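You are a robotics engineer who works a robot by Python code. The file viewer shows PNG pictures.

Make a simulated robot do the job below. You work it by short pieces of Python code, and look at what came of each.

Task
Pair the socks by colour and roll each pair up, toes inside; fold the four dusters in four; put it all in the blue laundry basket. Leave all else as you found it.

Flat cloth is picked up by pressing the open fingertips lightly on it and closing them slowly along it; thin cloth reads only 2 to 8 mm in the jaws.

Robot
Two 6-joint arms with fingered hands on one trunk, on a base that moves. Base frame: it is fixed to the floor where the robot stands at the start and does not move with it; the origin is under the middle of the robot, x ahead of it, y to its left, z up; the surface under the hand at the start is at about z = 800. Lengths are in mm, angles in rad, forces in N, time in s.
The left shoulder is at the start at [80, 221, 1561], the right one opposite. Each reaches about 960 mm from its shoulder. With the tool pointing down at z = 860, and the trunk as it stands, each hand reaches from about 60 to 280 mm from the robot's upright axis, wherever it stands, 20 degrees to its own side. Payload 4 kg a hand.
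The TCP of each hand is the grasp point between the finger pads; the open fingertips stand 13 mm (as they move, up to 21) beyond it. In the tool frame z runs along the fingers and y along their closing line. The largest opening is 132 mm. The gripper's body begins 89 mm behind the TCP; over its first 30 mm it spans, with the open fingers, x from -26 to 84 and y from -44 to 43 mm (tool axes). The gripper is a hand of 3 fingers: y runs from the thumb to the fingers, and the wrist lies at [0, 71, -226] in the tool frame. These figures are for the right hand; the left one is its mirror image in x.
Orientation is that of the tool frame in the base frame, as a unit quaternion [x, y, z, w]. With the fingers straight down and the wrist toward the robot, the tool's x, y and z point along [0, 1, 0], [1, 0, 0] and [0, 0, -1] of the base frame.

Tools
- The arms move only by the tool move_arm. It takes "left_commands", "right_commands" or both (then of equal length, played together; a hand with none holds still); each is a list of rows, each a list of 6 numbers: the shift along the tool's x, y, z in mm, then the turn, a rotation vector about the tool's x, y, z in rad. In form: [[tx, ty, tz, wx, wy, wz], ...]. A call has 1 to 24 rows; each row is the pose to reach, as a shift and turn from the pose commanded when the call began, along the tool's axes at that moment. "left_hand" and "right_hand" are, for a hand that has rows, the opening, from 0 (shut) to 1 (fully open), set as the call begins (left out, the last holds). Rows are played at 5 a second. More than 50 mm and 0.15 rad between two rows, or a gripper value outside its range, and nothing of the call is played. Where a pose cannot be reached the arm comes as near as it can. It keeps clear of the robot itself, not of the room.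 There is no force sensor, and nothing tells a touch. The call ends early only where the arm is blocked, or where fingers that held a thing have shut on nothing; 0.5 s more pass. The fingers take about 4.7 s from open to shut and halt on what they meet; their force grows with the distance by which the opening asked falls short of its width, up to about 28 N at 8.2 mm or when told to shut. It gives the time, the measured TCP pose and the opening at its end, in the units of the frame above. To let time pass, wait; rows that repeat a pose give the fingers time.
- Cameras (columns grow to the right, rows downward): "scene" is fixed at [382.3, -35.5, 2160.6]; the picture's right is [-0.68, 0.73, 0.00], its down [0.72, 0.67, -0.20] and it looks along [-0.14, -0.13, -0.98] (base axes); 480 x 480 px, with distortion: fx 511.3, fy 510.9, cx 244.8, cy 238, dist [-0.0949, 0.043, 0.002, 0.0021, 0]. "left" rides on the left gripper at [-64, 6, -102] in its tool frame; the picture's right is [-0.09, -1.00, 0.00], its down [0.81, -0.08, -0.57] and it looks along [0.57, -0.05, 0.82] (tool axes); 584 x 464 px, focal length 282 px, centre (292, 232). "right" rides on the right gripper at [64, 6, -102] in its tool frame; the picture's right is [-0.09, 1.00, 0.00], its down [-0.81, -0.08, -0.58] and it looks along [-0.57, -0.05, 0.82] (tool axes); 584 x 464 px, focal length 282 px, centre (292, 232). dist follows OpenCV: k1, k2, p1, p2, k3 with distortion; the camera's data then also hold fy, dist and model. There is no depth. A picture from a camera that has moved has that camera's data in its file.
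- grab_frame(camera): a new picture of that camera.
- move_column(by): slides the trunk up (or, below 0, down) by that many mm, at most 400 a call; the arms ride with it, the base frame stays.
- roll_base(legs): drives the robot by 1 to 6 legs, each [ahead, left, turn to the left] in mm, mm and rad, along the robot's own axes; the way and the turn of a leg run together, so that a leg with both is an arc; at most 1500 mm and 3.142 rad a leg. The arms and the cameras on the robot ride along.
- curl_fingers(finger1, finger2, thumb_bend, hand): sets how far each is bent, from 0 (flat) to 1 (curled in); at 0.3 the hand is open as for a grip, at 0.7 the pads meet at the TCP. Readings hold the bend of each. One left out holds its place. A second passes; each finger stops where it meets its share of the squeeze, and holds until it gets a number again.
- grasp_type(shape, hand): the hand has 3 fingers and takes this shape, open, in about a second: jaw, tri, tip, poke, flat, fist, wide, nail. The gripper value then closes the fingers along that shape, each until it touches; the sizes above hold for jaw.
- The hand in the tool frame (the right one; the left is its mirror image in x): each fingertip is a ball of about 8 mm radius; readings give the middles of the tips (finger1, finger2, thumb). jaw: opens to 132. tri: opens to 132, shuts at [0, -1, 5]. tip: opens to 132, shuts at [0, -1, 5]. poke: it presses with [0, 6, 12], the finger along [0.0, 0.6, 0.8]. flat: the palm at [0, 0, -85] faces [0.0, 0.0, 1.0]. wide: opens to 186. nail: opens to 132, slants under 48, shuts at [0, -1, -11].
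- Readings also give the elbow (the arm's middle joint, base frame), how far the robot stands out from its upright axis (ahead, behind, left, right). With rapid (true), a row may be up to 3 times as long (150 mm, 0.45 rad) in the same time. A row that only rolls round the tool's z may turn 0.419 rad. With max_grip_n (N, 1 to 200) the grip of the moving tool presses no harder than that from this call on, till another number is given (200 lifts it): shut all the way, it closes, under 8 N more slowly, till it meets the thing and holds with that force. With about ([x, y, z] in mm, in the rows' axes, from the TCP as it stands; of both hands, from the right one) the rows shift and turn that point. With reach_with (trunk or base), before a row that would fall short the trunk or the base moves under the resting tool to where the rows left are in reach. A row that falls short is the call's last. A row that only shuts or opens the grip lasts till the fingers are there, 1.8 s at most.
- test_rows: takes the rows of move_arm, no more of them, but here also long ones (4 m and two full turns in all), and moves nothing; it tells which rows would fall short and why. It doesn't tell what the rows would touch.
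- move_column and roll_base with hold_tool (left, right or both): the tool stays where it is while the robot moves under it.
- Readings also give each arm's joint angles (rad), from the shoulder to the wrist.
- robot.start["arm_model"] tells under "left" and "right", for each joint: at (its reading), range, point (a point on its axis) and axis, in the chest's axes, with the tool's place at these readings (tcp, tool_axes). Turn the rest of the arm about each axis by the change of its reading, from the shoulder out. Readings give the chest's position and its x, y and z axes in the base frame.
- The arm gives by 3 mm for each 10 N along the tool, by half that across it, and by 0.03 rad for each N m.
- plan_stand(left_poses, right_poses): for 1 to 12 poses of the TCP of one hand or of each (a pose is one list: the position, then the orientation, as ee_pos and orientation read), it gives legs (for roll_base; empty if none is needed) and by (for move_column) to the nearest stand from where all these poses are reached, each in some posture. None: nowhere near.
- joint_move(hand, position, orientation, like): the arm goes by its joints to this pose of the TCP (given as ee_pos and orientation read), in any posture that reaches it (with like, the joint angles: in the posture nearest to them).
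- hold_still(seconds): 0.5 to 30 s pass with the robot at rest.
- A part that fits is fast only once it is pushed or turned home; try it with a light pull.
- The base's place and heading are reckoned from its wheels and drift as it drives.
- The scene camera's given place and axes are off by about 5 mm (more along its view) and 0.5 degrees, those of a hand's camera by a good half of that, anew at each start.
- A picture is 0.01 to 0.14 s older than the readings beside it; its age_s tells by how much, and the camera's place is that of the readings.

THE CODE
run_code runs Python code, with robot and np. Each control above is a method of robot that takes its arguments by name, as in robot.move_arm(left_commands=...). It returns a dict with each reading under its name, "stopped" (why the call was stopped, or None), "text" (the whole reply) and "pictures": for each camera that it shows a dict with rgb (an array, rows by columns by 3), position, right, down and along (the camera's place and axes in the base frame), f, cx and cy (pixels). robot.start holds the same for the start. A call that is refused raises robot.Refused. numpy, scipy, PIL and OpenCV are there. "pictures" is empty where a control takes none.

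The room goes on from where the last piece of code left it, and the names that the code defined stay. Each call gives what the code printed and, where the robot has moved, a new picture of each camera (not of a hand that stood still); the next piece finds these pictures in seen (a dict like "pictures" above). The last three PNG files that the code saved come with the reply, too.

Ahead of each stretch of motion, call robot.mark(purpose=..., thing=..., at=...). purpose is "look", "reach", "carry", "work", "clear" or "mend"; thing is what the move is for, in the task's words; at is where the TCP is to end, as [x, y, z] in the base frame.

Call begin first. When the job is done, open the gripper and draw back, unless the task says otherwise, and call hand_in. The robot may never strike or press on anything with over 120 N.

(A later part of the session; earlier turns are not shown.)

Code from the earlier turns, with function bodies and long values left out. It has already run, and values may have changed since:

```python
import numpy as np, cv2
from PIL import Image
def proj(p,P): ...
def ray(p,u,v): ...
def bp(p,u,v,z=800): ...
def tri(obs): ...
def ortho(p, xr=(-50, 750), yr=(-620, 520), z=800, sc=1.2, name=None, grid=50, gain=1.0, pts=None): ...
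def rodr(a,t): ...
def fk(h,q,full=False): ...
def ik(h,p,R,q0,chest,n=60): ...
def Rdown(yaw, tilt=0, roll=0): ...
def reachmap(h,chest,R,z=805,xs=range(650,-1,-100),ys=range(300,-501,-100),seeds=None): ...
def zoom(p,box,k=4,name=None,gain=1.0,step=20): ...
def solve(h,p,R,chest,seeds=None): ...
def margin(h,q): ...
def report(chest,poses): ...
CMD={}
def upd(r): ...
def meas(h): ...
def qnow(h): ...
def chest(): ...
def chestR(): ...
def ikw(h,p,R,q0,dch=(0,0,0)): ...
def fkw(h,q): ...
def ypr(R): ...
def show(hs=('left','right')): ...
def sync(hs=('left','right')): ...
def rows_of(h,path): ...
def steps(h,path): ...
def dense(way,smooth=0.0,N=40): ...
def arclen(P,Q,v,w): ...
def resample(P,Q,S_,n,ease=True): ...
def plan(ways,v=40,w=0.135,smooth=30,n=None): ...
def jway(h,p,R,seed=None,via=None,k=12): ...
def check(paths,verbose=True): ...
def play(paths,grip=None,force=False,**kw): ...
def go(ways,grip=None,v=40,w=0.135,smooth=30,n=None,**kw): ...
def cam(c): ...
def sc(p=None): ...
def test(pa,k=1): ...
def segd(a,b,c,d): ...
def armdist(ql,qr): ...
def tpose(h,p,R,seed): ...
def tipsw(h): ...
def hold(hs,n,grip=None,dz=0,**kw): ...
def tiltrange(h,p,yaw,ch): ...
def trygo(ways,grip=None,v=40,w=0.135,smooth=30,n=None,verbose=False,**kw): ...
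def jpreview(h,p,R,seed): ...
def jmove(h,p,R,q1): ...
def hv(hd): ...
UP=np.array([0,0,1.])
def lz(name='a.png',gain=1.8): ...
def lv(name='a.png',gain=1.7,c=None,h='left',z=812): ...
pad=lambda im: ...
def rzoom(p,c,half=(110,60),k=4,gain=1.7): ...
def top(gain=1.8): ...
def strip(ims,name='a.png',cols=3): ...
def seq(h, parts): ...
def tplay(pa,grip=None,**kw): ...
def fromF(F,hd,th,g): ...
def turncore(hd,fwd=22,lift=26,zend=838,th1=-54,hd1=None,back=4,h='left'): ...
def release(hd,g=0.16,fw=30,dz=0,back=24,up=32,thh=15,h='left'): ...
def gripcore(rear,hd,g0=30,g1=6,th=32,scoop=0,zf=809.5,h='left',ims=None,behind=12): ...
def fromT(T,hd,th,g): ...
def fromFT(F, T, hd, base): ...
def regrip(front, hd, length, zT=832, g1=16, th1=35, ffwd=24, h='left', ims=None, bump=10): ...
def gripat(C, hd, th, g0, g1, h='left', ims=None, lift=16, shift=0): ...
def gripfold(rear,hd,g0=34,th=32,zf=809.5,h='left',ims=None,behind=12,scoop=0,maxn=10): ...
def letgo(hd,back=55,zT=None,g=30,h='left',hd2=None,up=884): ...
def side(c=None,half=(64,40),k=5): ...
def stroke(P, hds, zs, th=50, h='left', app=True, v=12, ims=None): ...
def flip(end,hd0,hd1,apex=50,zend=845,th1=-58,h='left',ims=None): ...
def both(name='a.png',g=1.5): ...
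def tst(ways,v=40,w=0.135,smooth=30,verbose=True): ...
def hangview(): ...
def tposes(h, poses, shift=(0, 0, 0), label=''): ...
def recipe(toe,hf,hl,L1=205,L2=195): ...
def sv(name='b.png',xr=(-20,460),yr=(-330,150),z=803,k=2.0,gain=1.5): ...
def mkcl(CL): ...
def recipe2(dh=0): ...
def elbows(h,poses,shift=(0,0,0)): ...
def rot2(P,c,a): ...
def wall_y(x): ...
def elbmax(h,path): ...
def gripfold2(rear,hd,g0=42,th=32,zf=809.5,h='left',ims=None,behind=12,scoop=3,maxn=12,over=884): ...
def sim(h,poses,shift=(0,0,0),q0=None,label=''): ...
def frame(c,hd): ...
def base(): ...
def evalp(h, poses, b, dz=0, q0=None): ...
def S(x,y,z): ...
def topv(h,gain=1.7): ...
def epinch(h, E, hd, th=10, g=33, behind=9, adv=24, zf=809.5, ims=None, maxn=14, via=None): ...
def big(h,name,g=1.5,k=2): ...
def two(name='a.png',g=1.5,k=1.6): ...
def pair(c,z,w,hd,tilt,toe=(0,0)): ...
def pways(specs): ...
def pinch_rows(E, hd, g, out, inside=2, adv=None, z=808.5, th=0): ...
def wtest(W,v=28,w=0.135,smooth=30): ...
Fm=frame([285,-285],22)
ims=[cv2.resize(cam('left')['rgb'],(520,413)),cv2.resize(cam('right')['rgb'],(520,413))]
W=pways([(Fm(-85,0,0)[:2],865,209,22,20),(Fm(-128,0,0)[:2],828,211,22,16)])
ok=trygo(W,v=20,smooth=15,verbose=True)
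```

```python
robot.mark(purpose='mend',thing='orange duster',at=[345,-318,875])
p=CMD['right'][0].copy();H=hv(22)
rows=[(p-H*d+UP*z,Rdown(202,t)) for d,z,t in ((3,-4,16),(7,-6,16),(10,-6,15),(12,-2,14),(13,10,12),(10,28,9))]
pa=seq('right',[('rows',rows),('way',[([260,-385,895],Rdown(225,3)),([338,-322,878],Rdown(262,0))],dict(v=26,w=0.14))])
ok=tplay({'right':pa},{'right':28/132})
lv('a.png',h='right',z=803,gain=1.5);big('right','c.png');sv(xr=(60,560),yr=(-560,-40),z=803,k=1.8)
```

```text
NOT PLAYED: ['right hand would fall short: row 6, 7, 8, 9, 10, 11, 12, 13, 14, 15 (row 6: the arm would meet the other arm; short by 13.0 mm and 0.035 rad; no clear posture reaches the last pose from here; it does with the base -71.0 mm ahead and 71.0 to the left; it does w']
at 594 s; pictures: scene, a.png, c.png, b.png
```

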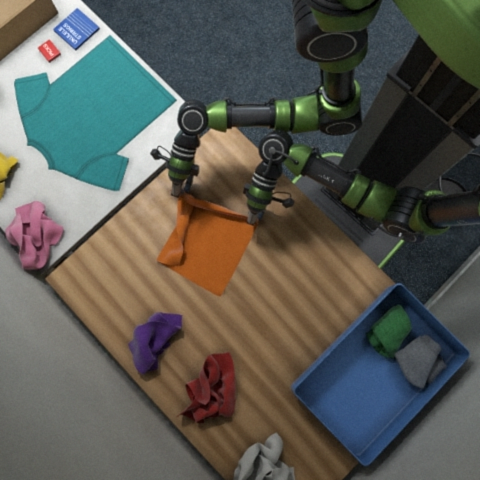

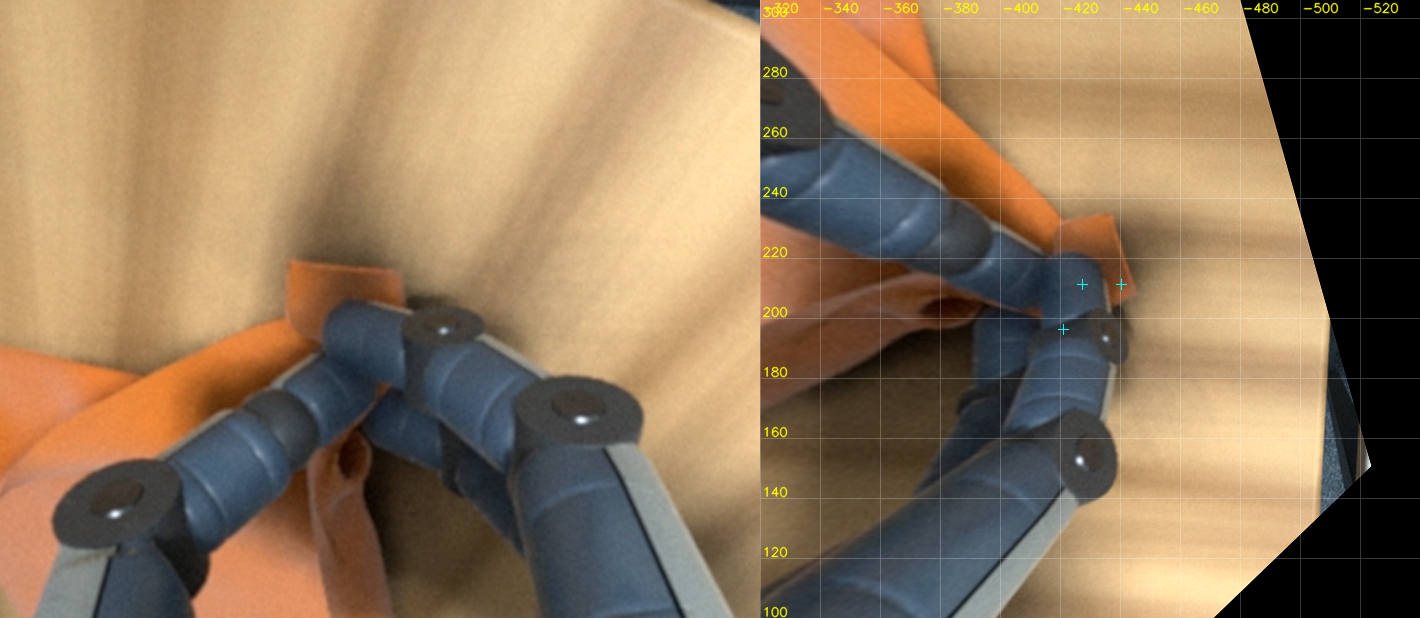

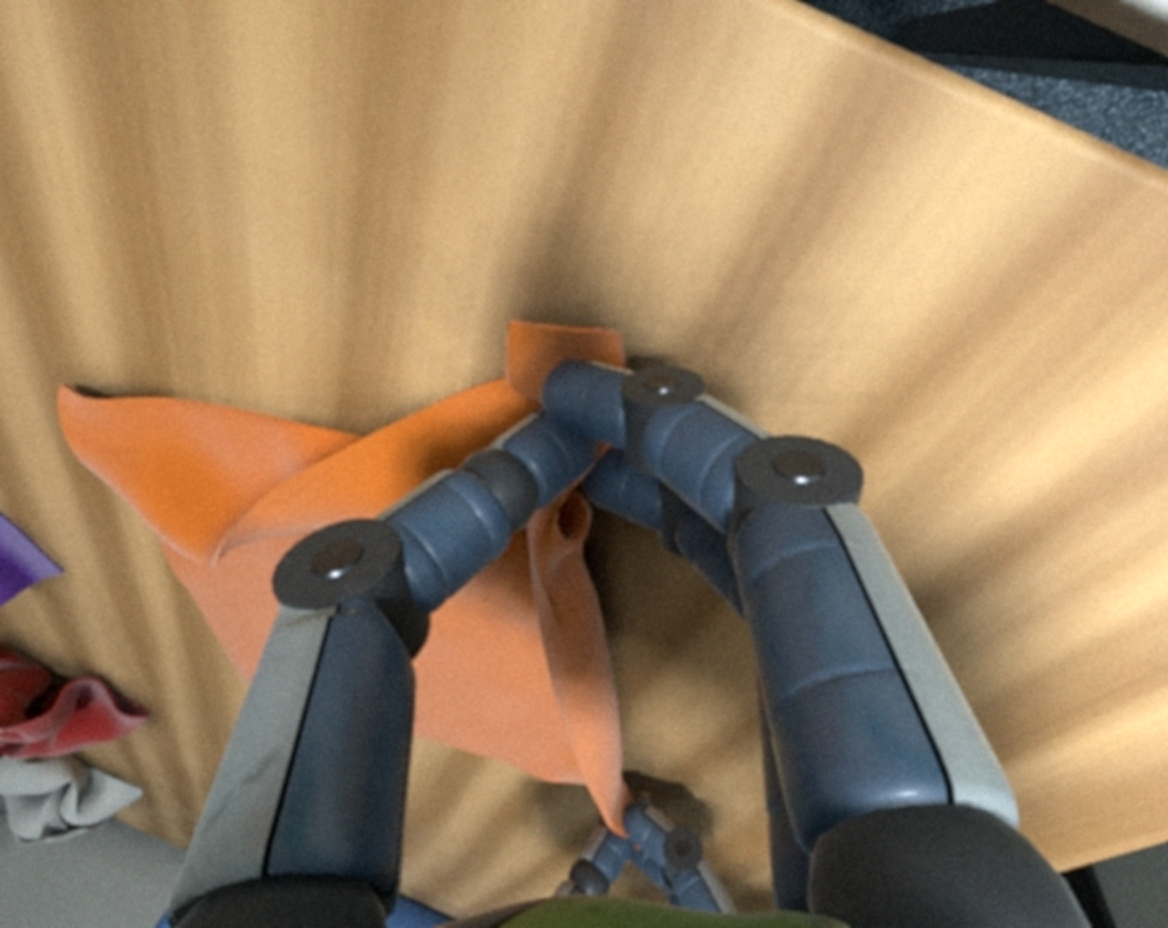

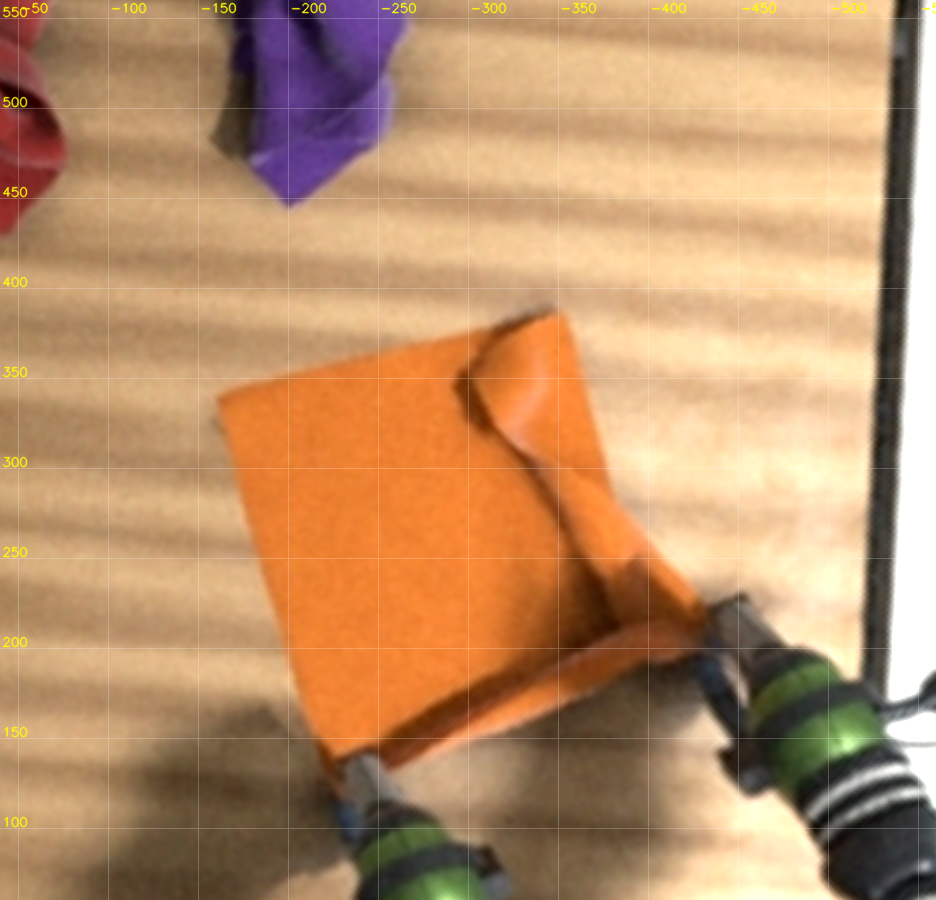

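```python
H=hv(22)
pL=CMD['left'][0]+[14,85,-4];pR=CMD['right'][0]+[14,85,-4]
paS=plan({'left':[(pL,Rdown(188,6))],'right':[(pR,Rdown(204,10))]},16,0.14)
rows=[(pR-H*d+UP*z,Rdown(204,t)) for d,z,t in ((3,-2,10),(7,-3,10),(10,-3,10),(12,0,10),(13,12,9),(10,30,7))]
sv_=dict(CMD);CMD['right']=paS['right'][-1]
pr_=seq('right',[('rows',rows),('way',[([275,-300,895],Rdown(228,2)),([350,-240,878],Rdown(262,0))],dict(v=26,w=0.14))]);CMD.update(sv_)
pa={'left':paS['left']+[paS['left'][-1]]*len(pr_),'right':paS['right']+pr_}
check(pa);print(len(pa['left']))
print(robot.test_rows(**{h+'_commands':rows_of(h,pa[h][-24:]) for h in pa})['text'])
```

```text
left n 22 err 0.2@6 margin 0.32 dq 0.07 step 14 0.050 zmin 824 wrist xmax 48 ymax -163 zmin 1027 qend [-1.12, -0.1, 1.79, -0.76, -1.45, -1.88]
right n 22 err 0.2@0 margin 0.29 dq 0.09 step 25 0.134 zmin 821 wrist xmax 340 ymax -310 zmin 1026 qend [0.04, 0.18, 1.66, 0.7, -1.71, 1.82]
22
every row is in reach
left fingertips at the last pose, as now bent (base frame): [[134.0, -139.0, 817.0], [136.0, -163.0, 817.0], [145.0, -149.0, 821.0]]
right fingertips at the last pose, as now bent (base frame): [[361.0, -242.0, 874.0], [337.0, -245.0, 875.0], [350.0, -236.0, 875.0]]
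at 594 s; pictures: scene
```

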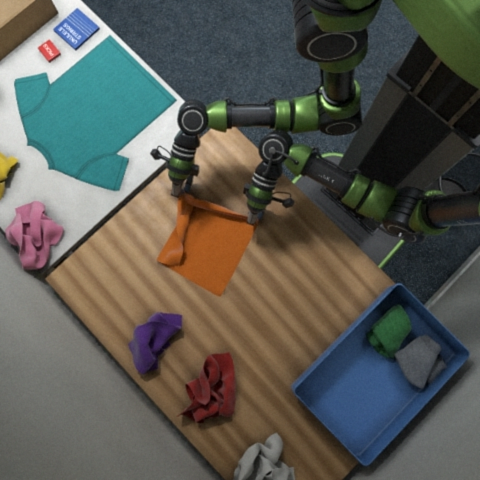

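```python
robot.mark(purpose='mend',thing='orange duster',at=[180,-345,824])
pL=CMD['left'][0]+[-26,88,-4];pR=CMD['right'][0]+[-26,88,-4]
ok=trygo({'left':[(pL,Rdown(188,4))],'right':[(pR,Rdown(206,6))]},v=16,w=0.14,verbose=True)
sv(xr=(20,520),yr=(-480,40),z=803,k=1.8)
```

```text
left n 7 err 0.2@6 margin 0.31 dq 0.08 step 15 0.053 zmin 824 wrist xmax 15 ymax -159 zmin 1028 qend [-1.21, -0.14, 1.85, -0.74, -1.52, -1.83]
right n 7 err 0.3@0 margin 0.49 dq 0.07 step 15 0.031 zmin 824 wrist xmax 95 ymax -384 zmin 1027 qend [0.43, -0.44, 2.08, 0.66, -1.15, 2.13]
NOT PLAYED: ["right hand would fall short: row 5, 6, 7 (row 5: the arm would meet the robot's body; short by 9.0 mm and 0.017 rad; the last pose is in reach with the trunk moved by -150.0 mm; with reach_with the robot looks for a place from which the rows are in reach)"]
at 594 s; pictures: scene, b.png
```

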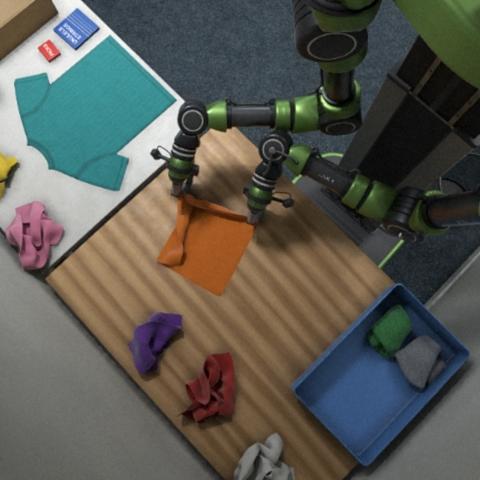

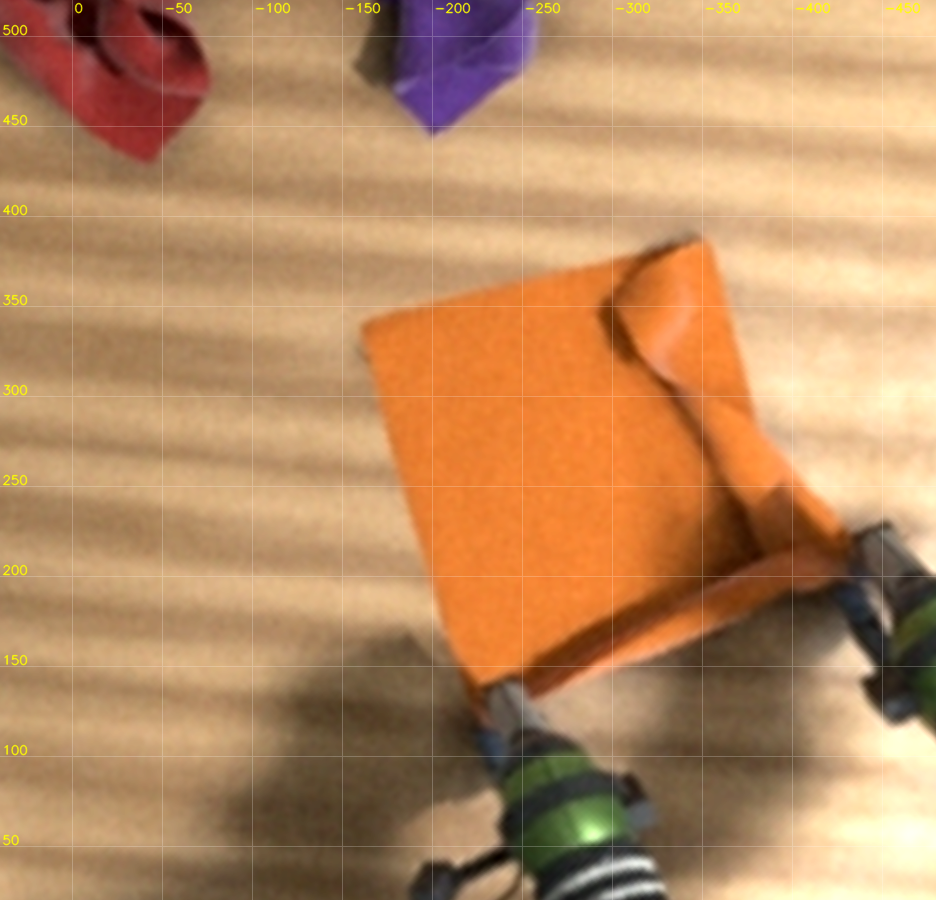

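```python
robot.mark(purpose='mend',thing='orange duster',at=[214,-348,824])
pL=CMD['left'][0]+[0,87,-4];pR=CMD['right'][0]+[6,85,-4]
ok=trygo({'left':[(pL,Rdown(188,4))],'right':[(pR,Rdown(204,3))]},v=16,w=0.14,verbose=True)
sv(xr=(20,520),yr=(-480,40),z=803,k=1.8)
```

```text
left n 7 err 0.3@6 margin 0.32 dq 0.07 step 14 0.053 zmin 824 wrist xmax 41 ymax -160 zmin 1028 qend [-1.14, -0.11, 1.82, -0.73, -1.47, -1.88]
right n 7 err 0.2@6 margin 0.55 dq 0.08 step 14 0.038 zmin 824 wrist xmax 136 ymax -379 zmin 1028 qend [0.34, -0.34, 2.02, 0.54, -1.15, 2.29]
at 596 s; pictures: scene, right, left, b.png
```

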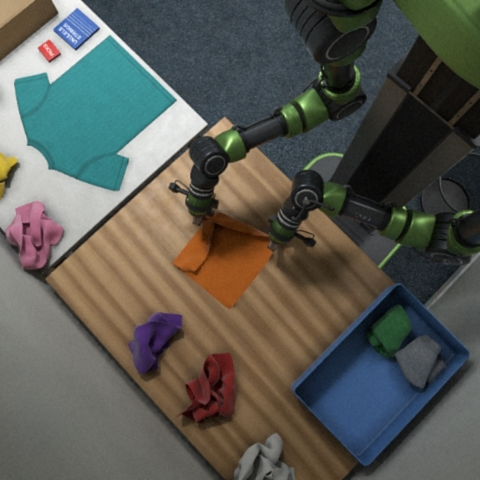

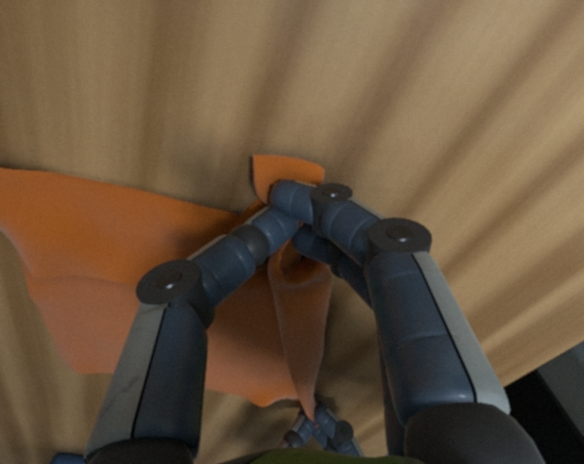

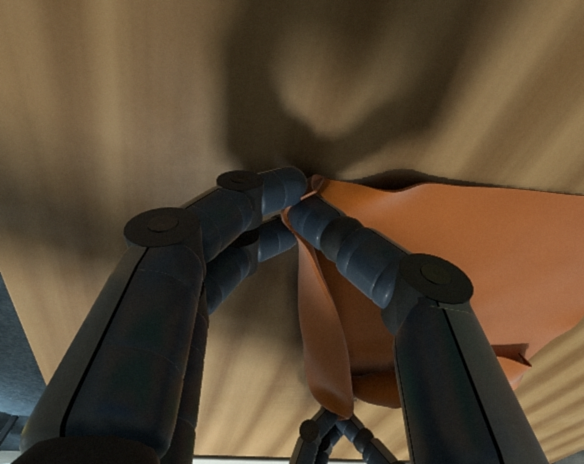

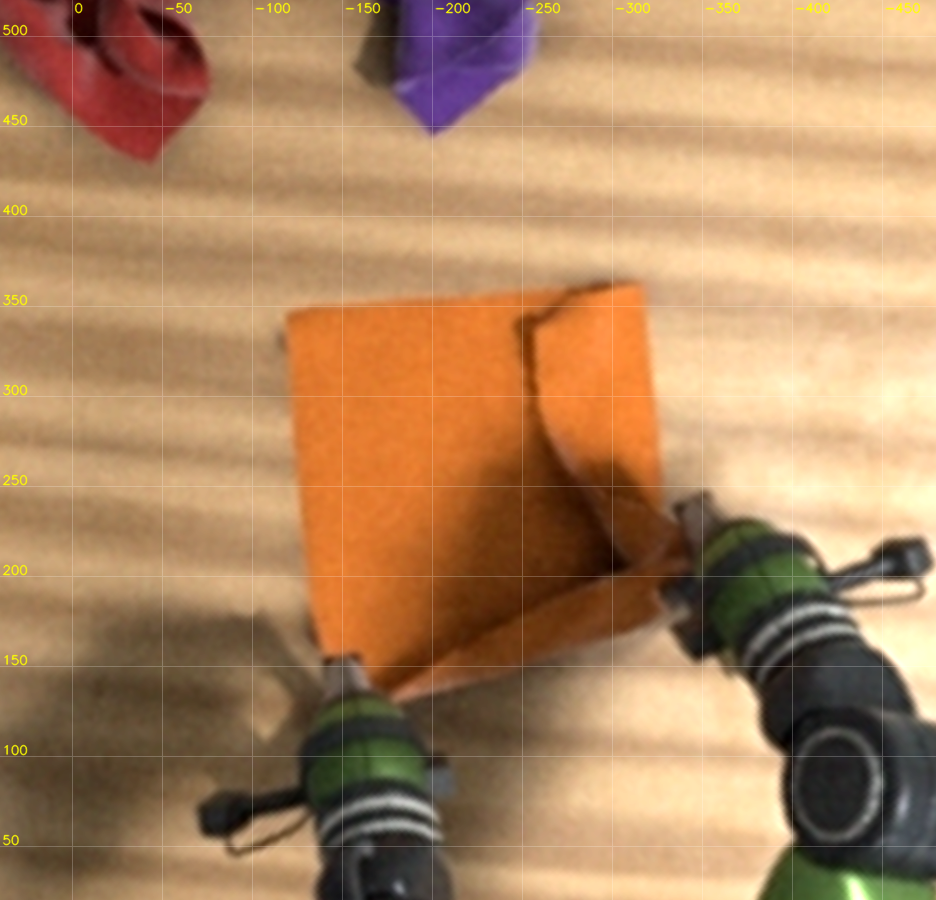

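```python
robot.mark(purpose='mend',thing='orange duster',at=[150,-360,824])
for t in (-8,-16,-24):
    if tst({'right':[([150,-360,826],Rdown(204,t))]},16): break
tt=t
ok=trygo({'right':[([150,-360,826],Rdown(204,tt))]},v=16,w=0.14)
if ok:
    p=CMD['right'][0].copy();H=hv(10)
    rows=[(p-H*d+UP*z,Rdown(204,tt)) for d,z in ((0,-2),(0,-2),(0,0),(0,4),(0,14),(-2,30))]
    pa=seq('right',[('rows',rows),('way',[([240,-320,892],Rdown(232,-4)),([325,-272,876],Rdown(268,0))],dict(v=26,w=0.14))])
    ok=tplay({'right':pa},{'right':28/132})
lv('a.png',h='right',z=803,gain=1.5);big('right','c.png');sv(xr=(20,520),yr=(-480,40),z=803,k=1.8)
```

```text
right n 5 err 0.2@0 margin 0.46 dq 0.04 step 16 0.047 zmin 824 wrist xmax 133 ymax -376 zmin 1048 qend [0.36, -0.4, 2.1, 0.4, -1.31, 2.33]
    ["right hand would fall short: row 5 (row 5: the arm would meet the robot's body; short by 9.0 mm and 0.035 rad; the last pose is in reach with the trunk moved by -50.0 mm; with reach_with the robot loo"]
right n 5 err 0.2@4 margin 0.50 dq 0.07 step 16 0.082 zmin 824 wrist xmax 145 ymax -362 zmin 1050 qend [0.27, -0.33, 2.06, 0.27, -1.41, 2.45]
    ['every row is in reach']
at 602 s; pictures: scene, right, a.png, c.png, b.png
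```

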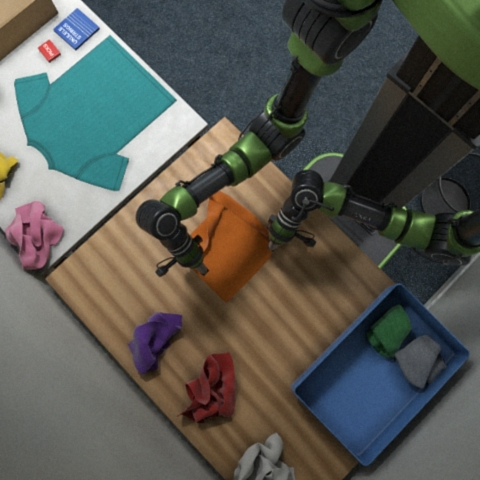

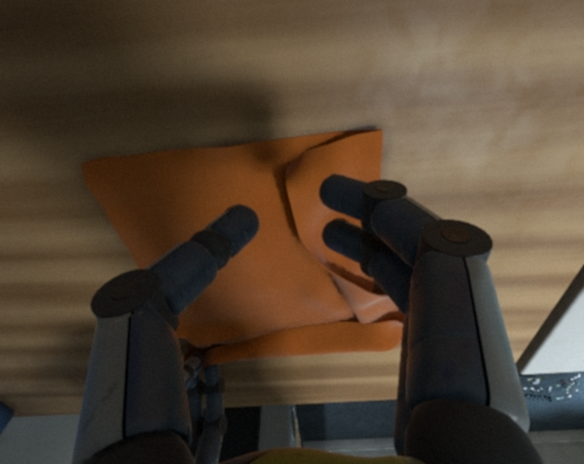

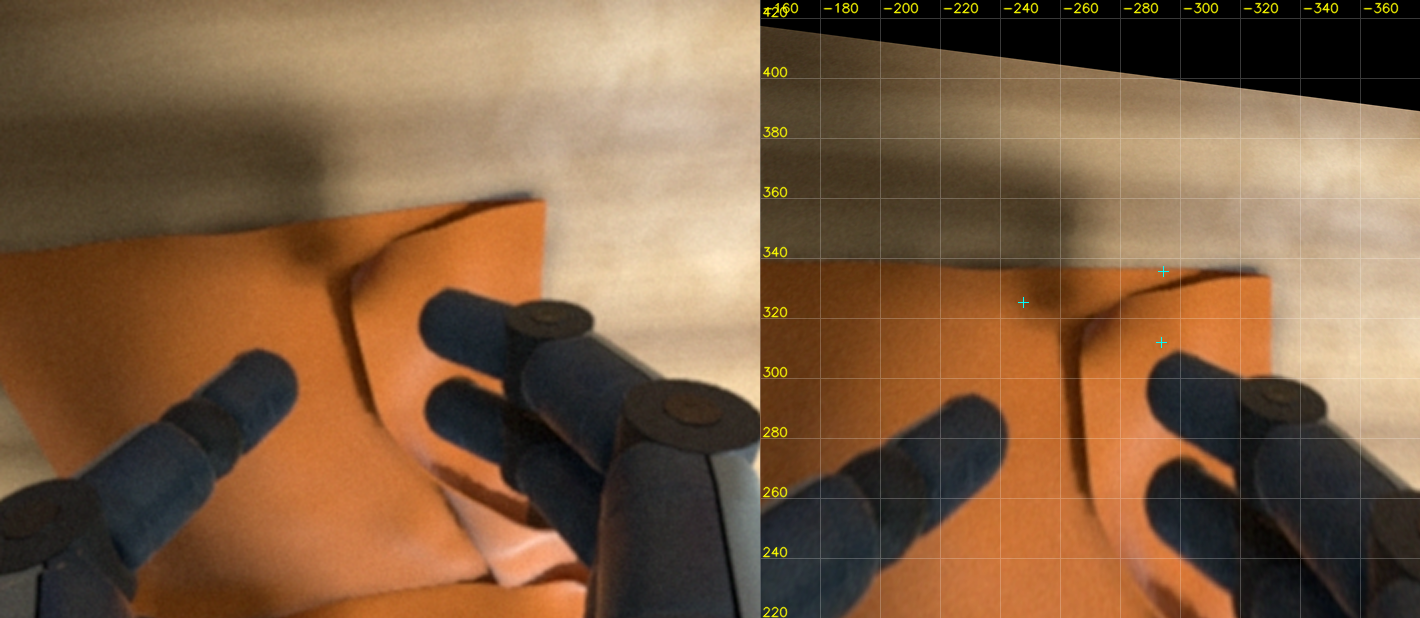

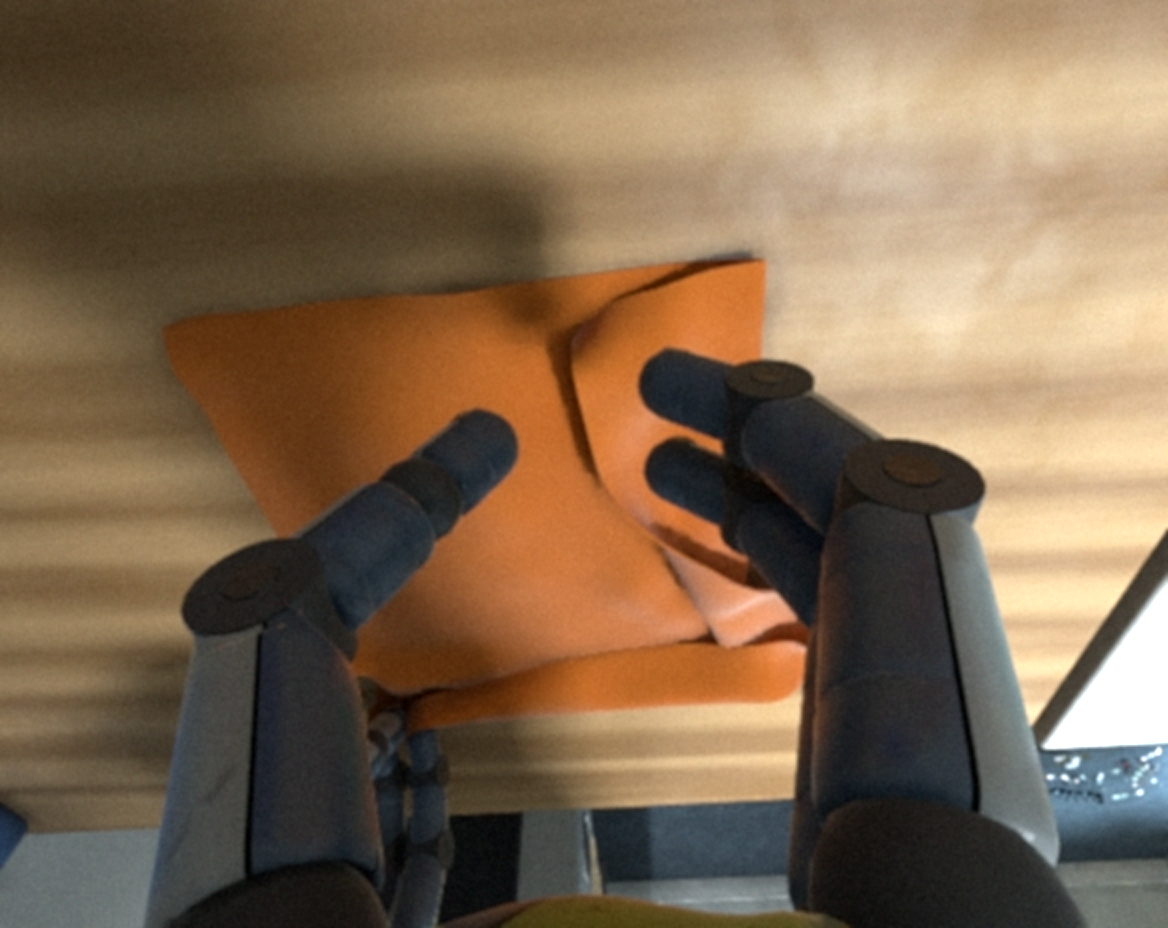

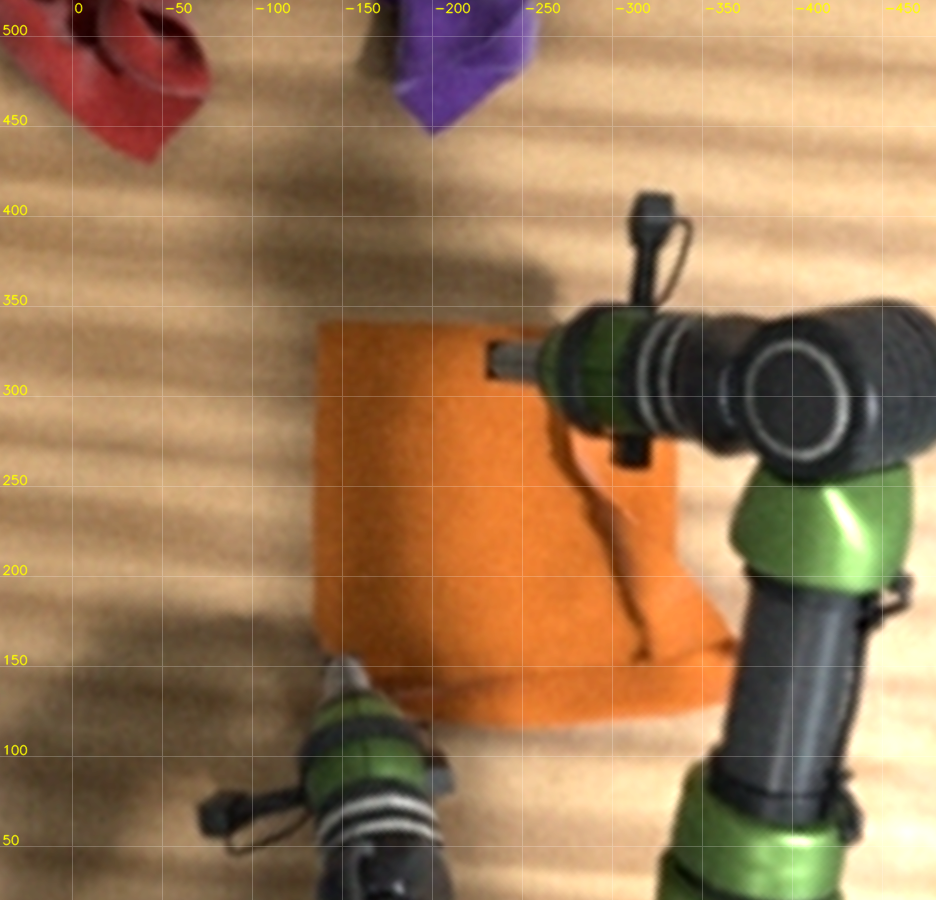

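```python
pl=cam('left');pr=cam('right')
a=zoom(pl,(400,270,584,420),5,gain=2.0,step=20)
b=zoom(pr,(250,110,400,260),5,gain=2.0,step=20)
Image.fromarray(np.hstack([a,b])).save('a.png')
for q in ([318,-267,803],[318,-267,815],[280,-268,803],[280,-268,815],[335,-330,803]): print(q,np.round(proj(pl,np.array(q,float))))
```

```text
[318, -267, 803] [478. 356.]
[318, -267, 815] [486. 370.]
[280, -268, 803] [438. 353.]
[280, -268, 815] [445. 368.]
[335, -330, 803] [454. 393.]
at 602 s; pictures: a.png
```

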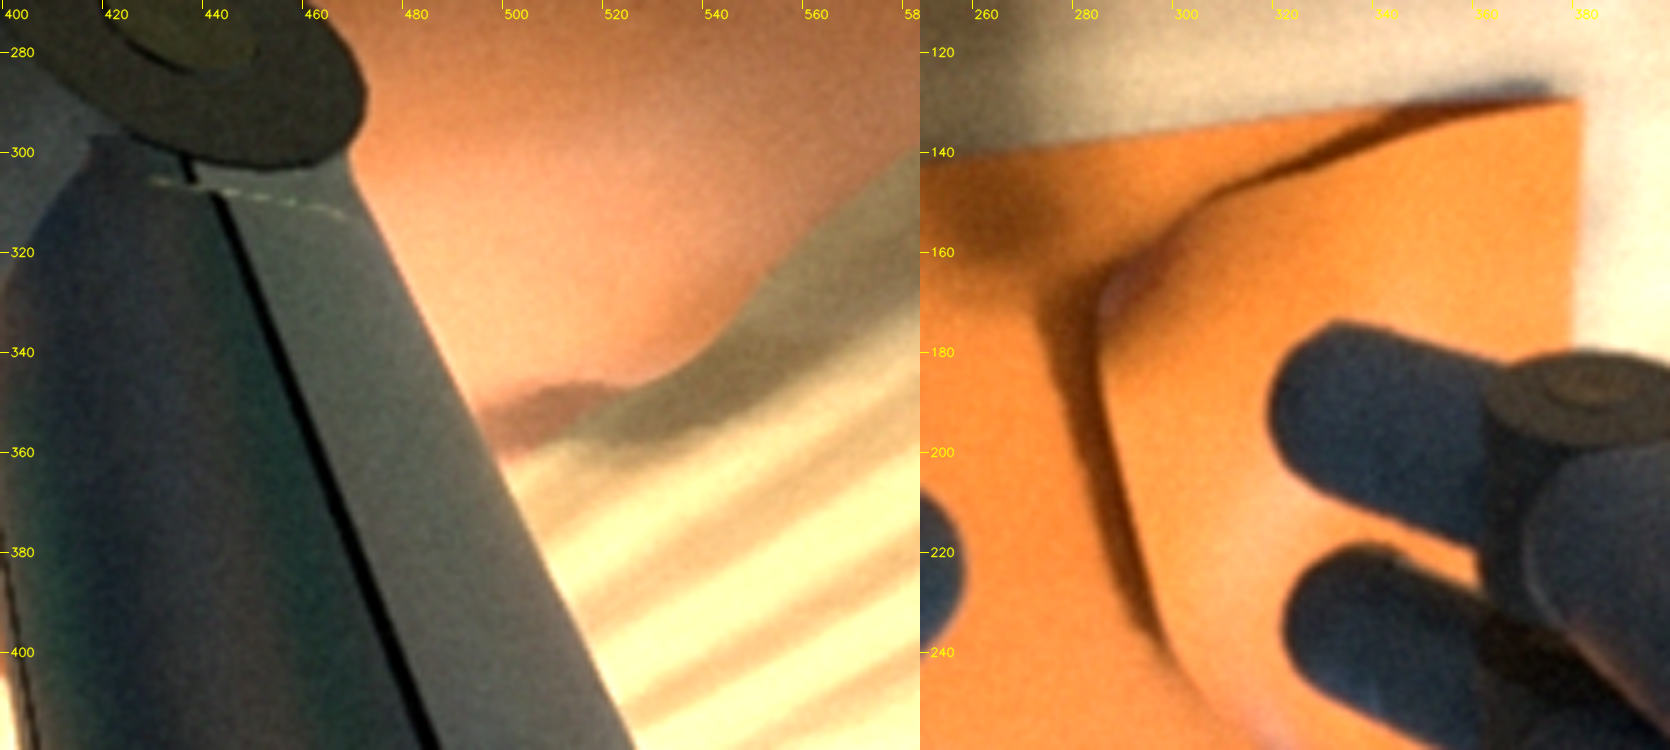

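```python
hd=88;H=hv(hd);T0=np.array([303,-254,811.6]);g=28
p0,R0=fromT(T0,hd,-12,g)
robot.mark(purpose='mend',thing='orange duster',at=p0.tolist())
ims=[]
ok=trygo({'right':[(p0+UP*24+H*4,R0),(p0,R0)]},v=20,smooth=10);ims.append(topv('right'))
rows=[fromT(T0-H*27*(i+1)/5+UP*0.4*i,hd,-12,g+(3-g)*(i+1)/5) for i in range(5)]
ok=ok and tplay({'right':rows},{'right':0},max_grip_n=16);ims.append(topv('right'));show(['right'])
p1=CMD['right'][0].copy()
ok=ok and trygo({'right':[(p1+[1,-6,20],Rdown(268,-6)),(p1+[3,-28,42],Rdown(268,6))]},v=16,smooth=10)
ims.append(topv('right'));strip(ims,'a.png',3);sv(xr=(20,520),yr=(-480,40),z=803,k=1.8)
```

```text
t 605.6 stopped None chest [-178.0, -72.5, 1411.4]
right [ 301.7 -289.9  819.9] [-92.  -12.1   0.1] cmd [ 301.7 -290.4  819.3] gap 0.0 q [0.04, 0.05, 1.68, 0.49, -1.71, 1.64] tips [[12.2, 6.3, 7.2], [-11.8, 5.7, 6.8], [0.1, -5.9, 6.1]]
at 607 s; pictures: scene, right, a.png, b.png
```

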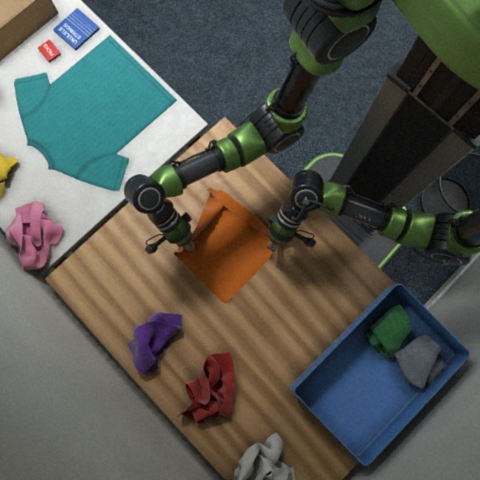

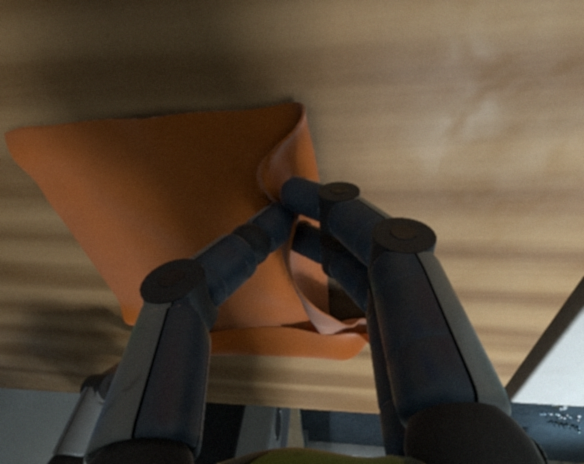

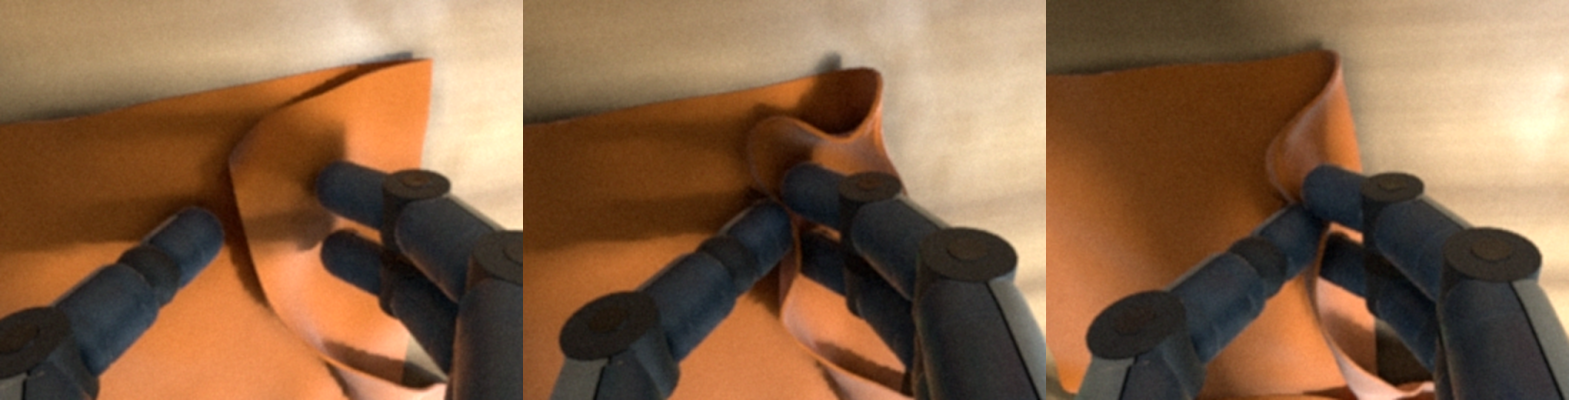

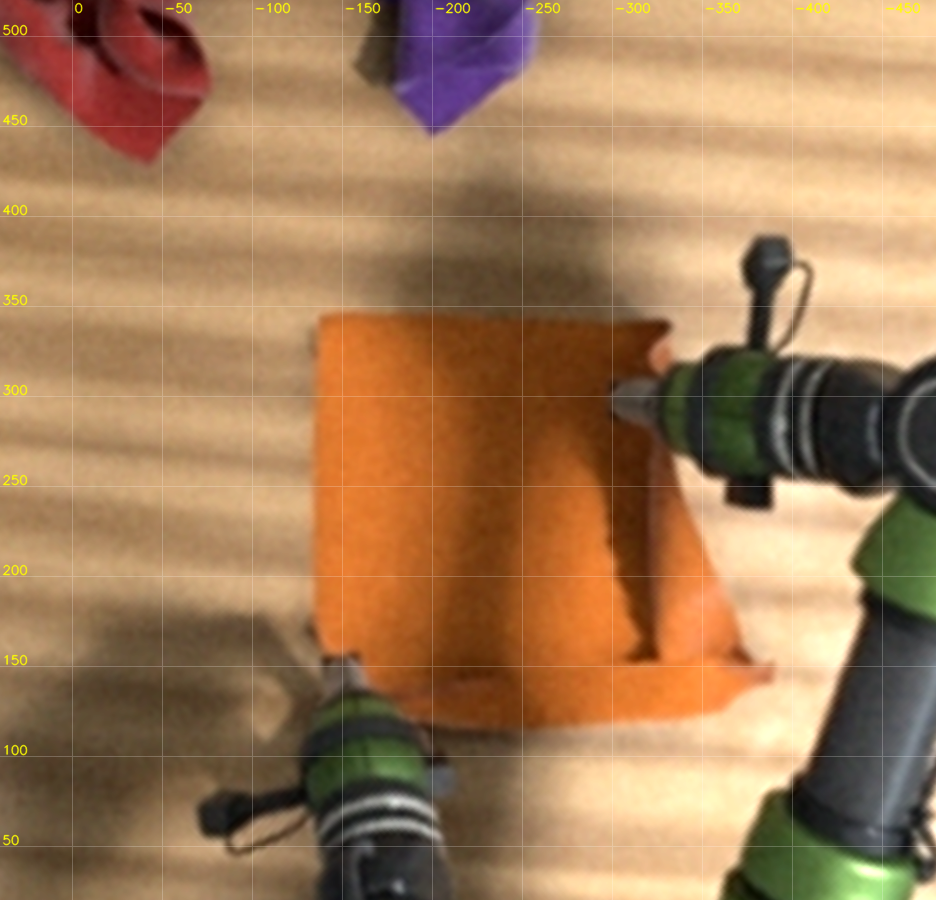

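```python
robot.mark(purpose='mend',thing='orange duster',at=[316,-388,822])
ok=trygo({'right':[([308,-352,852],Rdown(268,16)),([313,-378,834],Rdown(268,22)),([317,-389,822],Rdown(268,22))]},v=15,smooth=10)
ims=[topv('right')];a=sv(xr=(20,520),yr=(-480,40),z=803,k=1.2,name=None)
p=CMD['right'][0].copy();H=hv(88)
rows=[(p-H*d+UP*z,Rdown(268,t)) for d,z,t in ((3,0,20),(6,0,17),(8,1,13),(10,4,9),(10,14,5),(8,32,2))]
ok=ok and tplay({'right':rows},{'right':30/132})
ok=ok and trygo({'right':[([290,-385,880],Rdown(255,0))]},v=25)
strip(ims+[topv('right')],'c.png',2);lv('a.png',h='right',z=803,gain=1.5);sv(xr=(20,520),yr=(-480,40),z=803,k=1.8)
```

```text
at 612 s; pictures: scene, right, c.png, a.png, b.png
```

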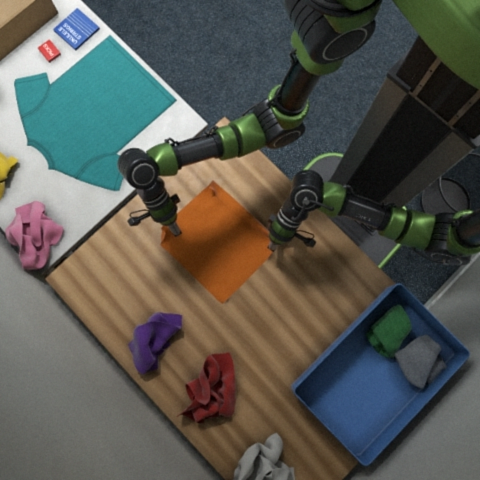

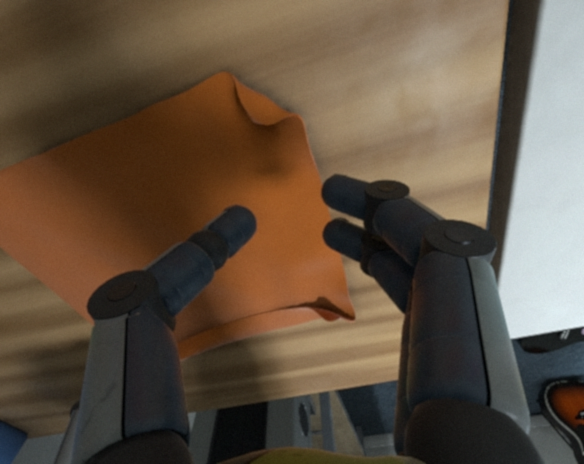

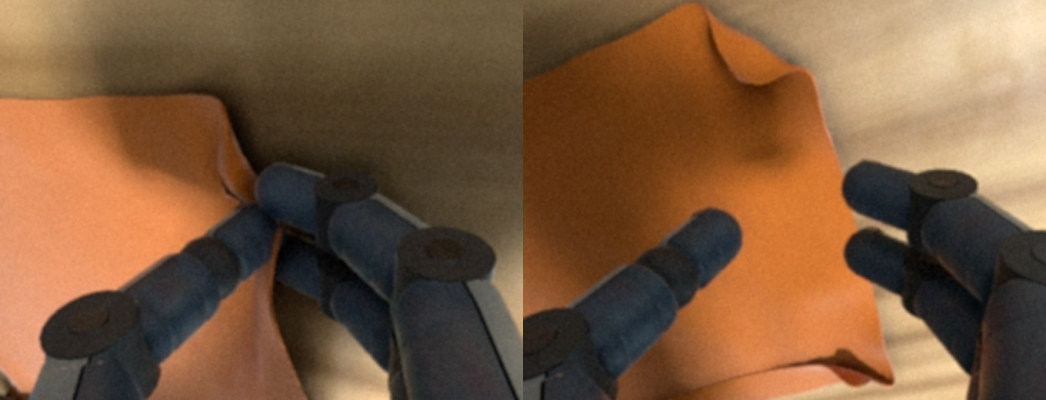

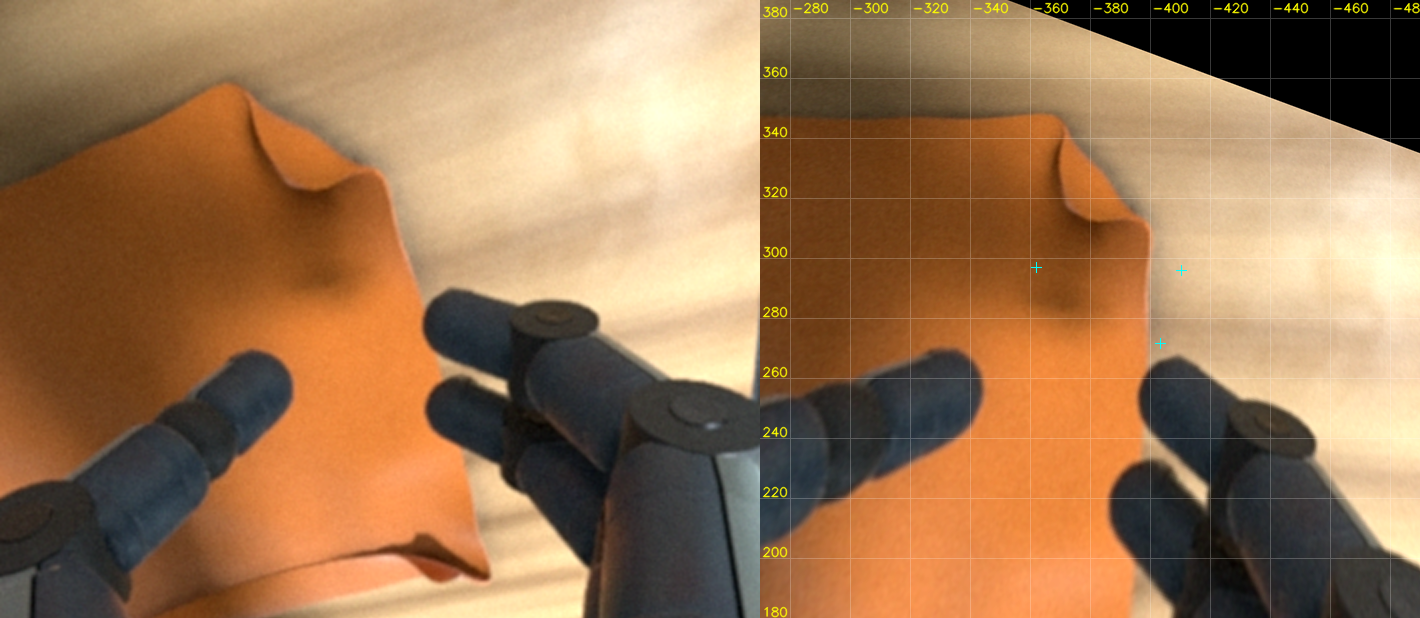

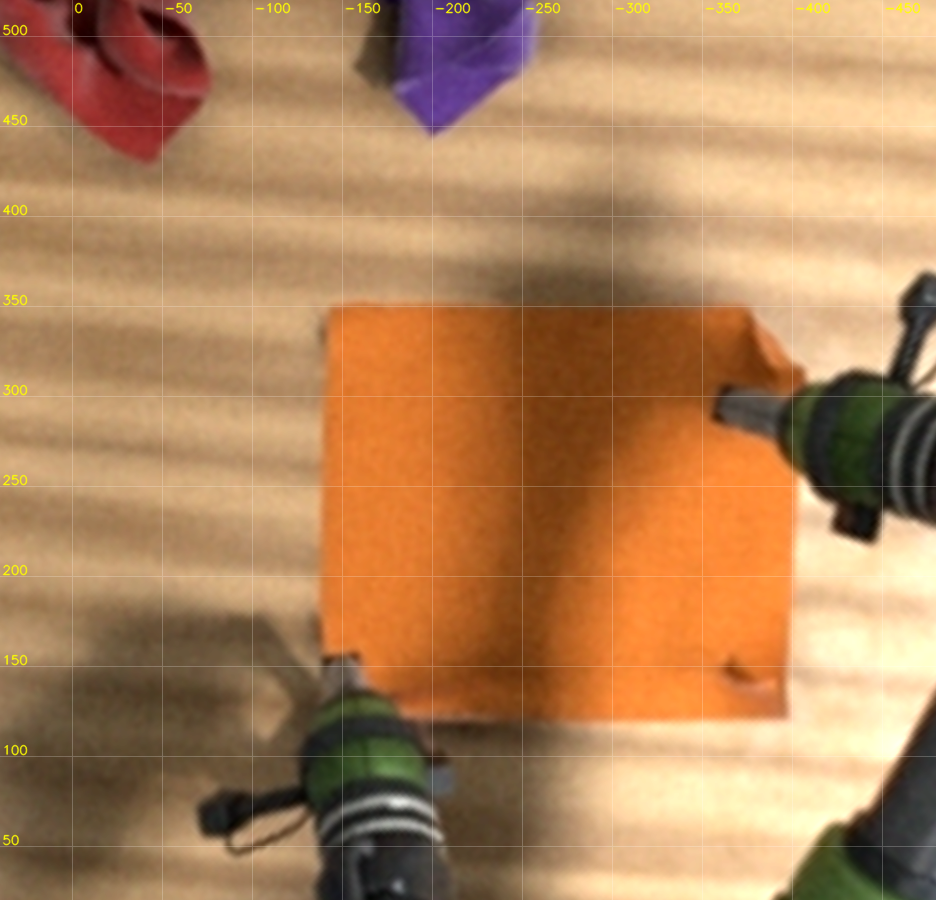

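```python
robot.mark(purpose='work',thing='orange duster',at=[356,-432,818])
T=lambda x,y,z:fromT([x,y,z],88,-14,30)
ok=trygo({'right':[T(296,-352,835),T(300,-355,812),T(326,-379,810.8),T(356,-408,809.3),T(360,-412,825)]},v=14,smooth=6)
ims=[topv('right')]
robot.mark(purpose='reach',thing='orange duster',at=[150,-378,870])
ok=ok and trygo({'right':[([300,-420,880],Rdown(245,-10)),([150,-380,872],Rdown(196,-18))]},v=32,verbose=True)
strip(ims+[topv('right')],'c.png',2);lv('a.png',h='right',z=803,gain=1.5);sv(xr=(20,520),yr=(-480,40),z=803,k=1.8)
```

```text
right n 11 err 0.0@1 margin 0.18 dq 0.13 step 24 0.127 zmin 843 wrist xmax 346 ymax -379 zmin 1079 qend [0.33, -0.28, 2.16, 0.22, -1.56, 2.56]
at 618 s; pictures: scene, right, c.png, a.png, b.png
```

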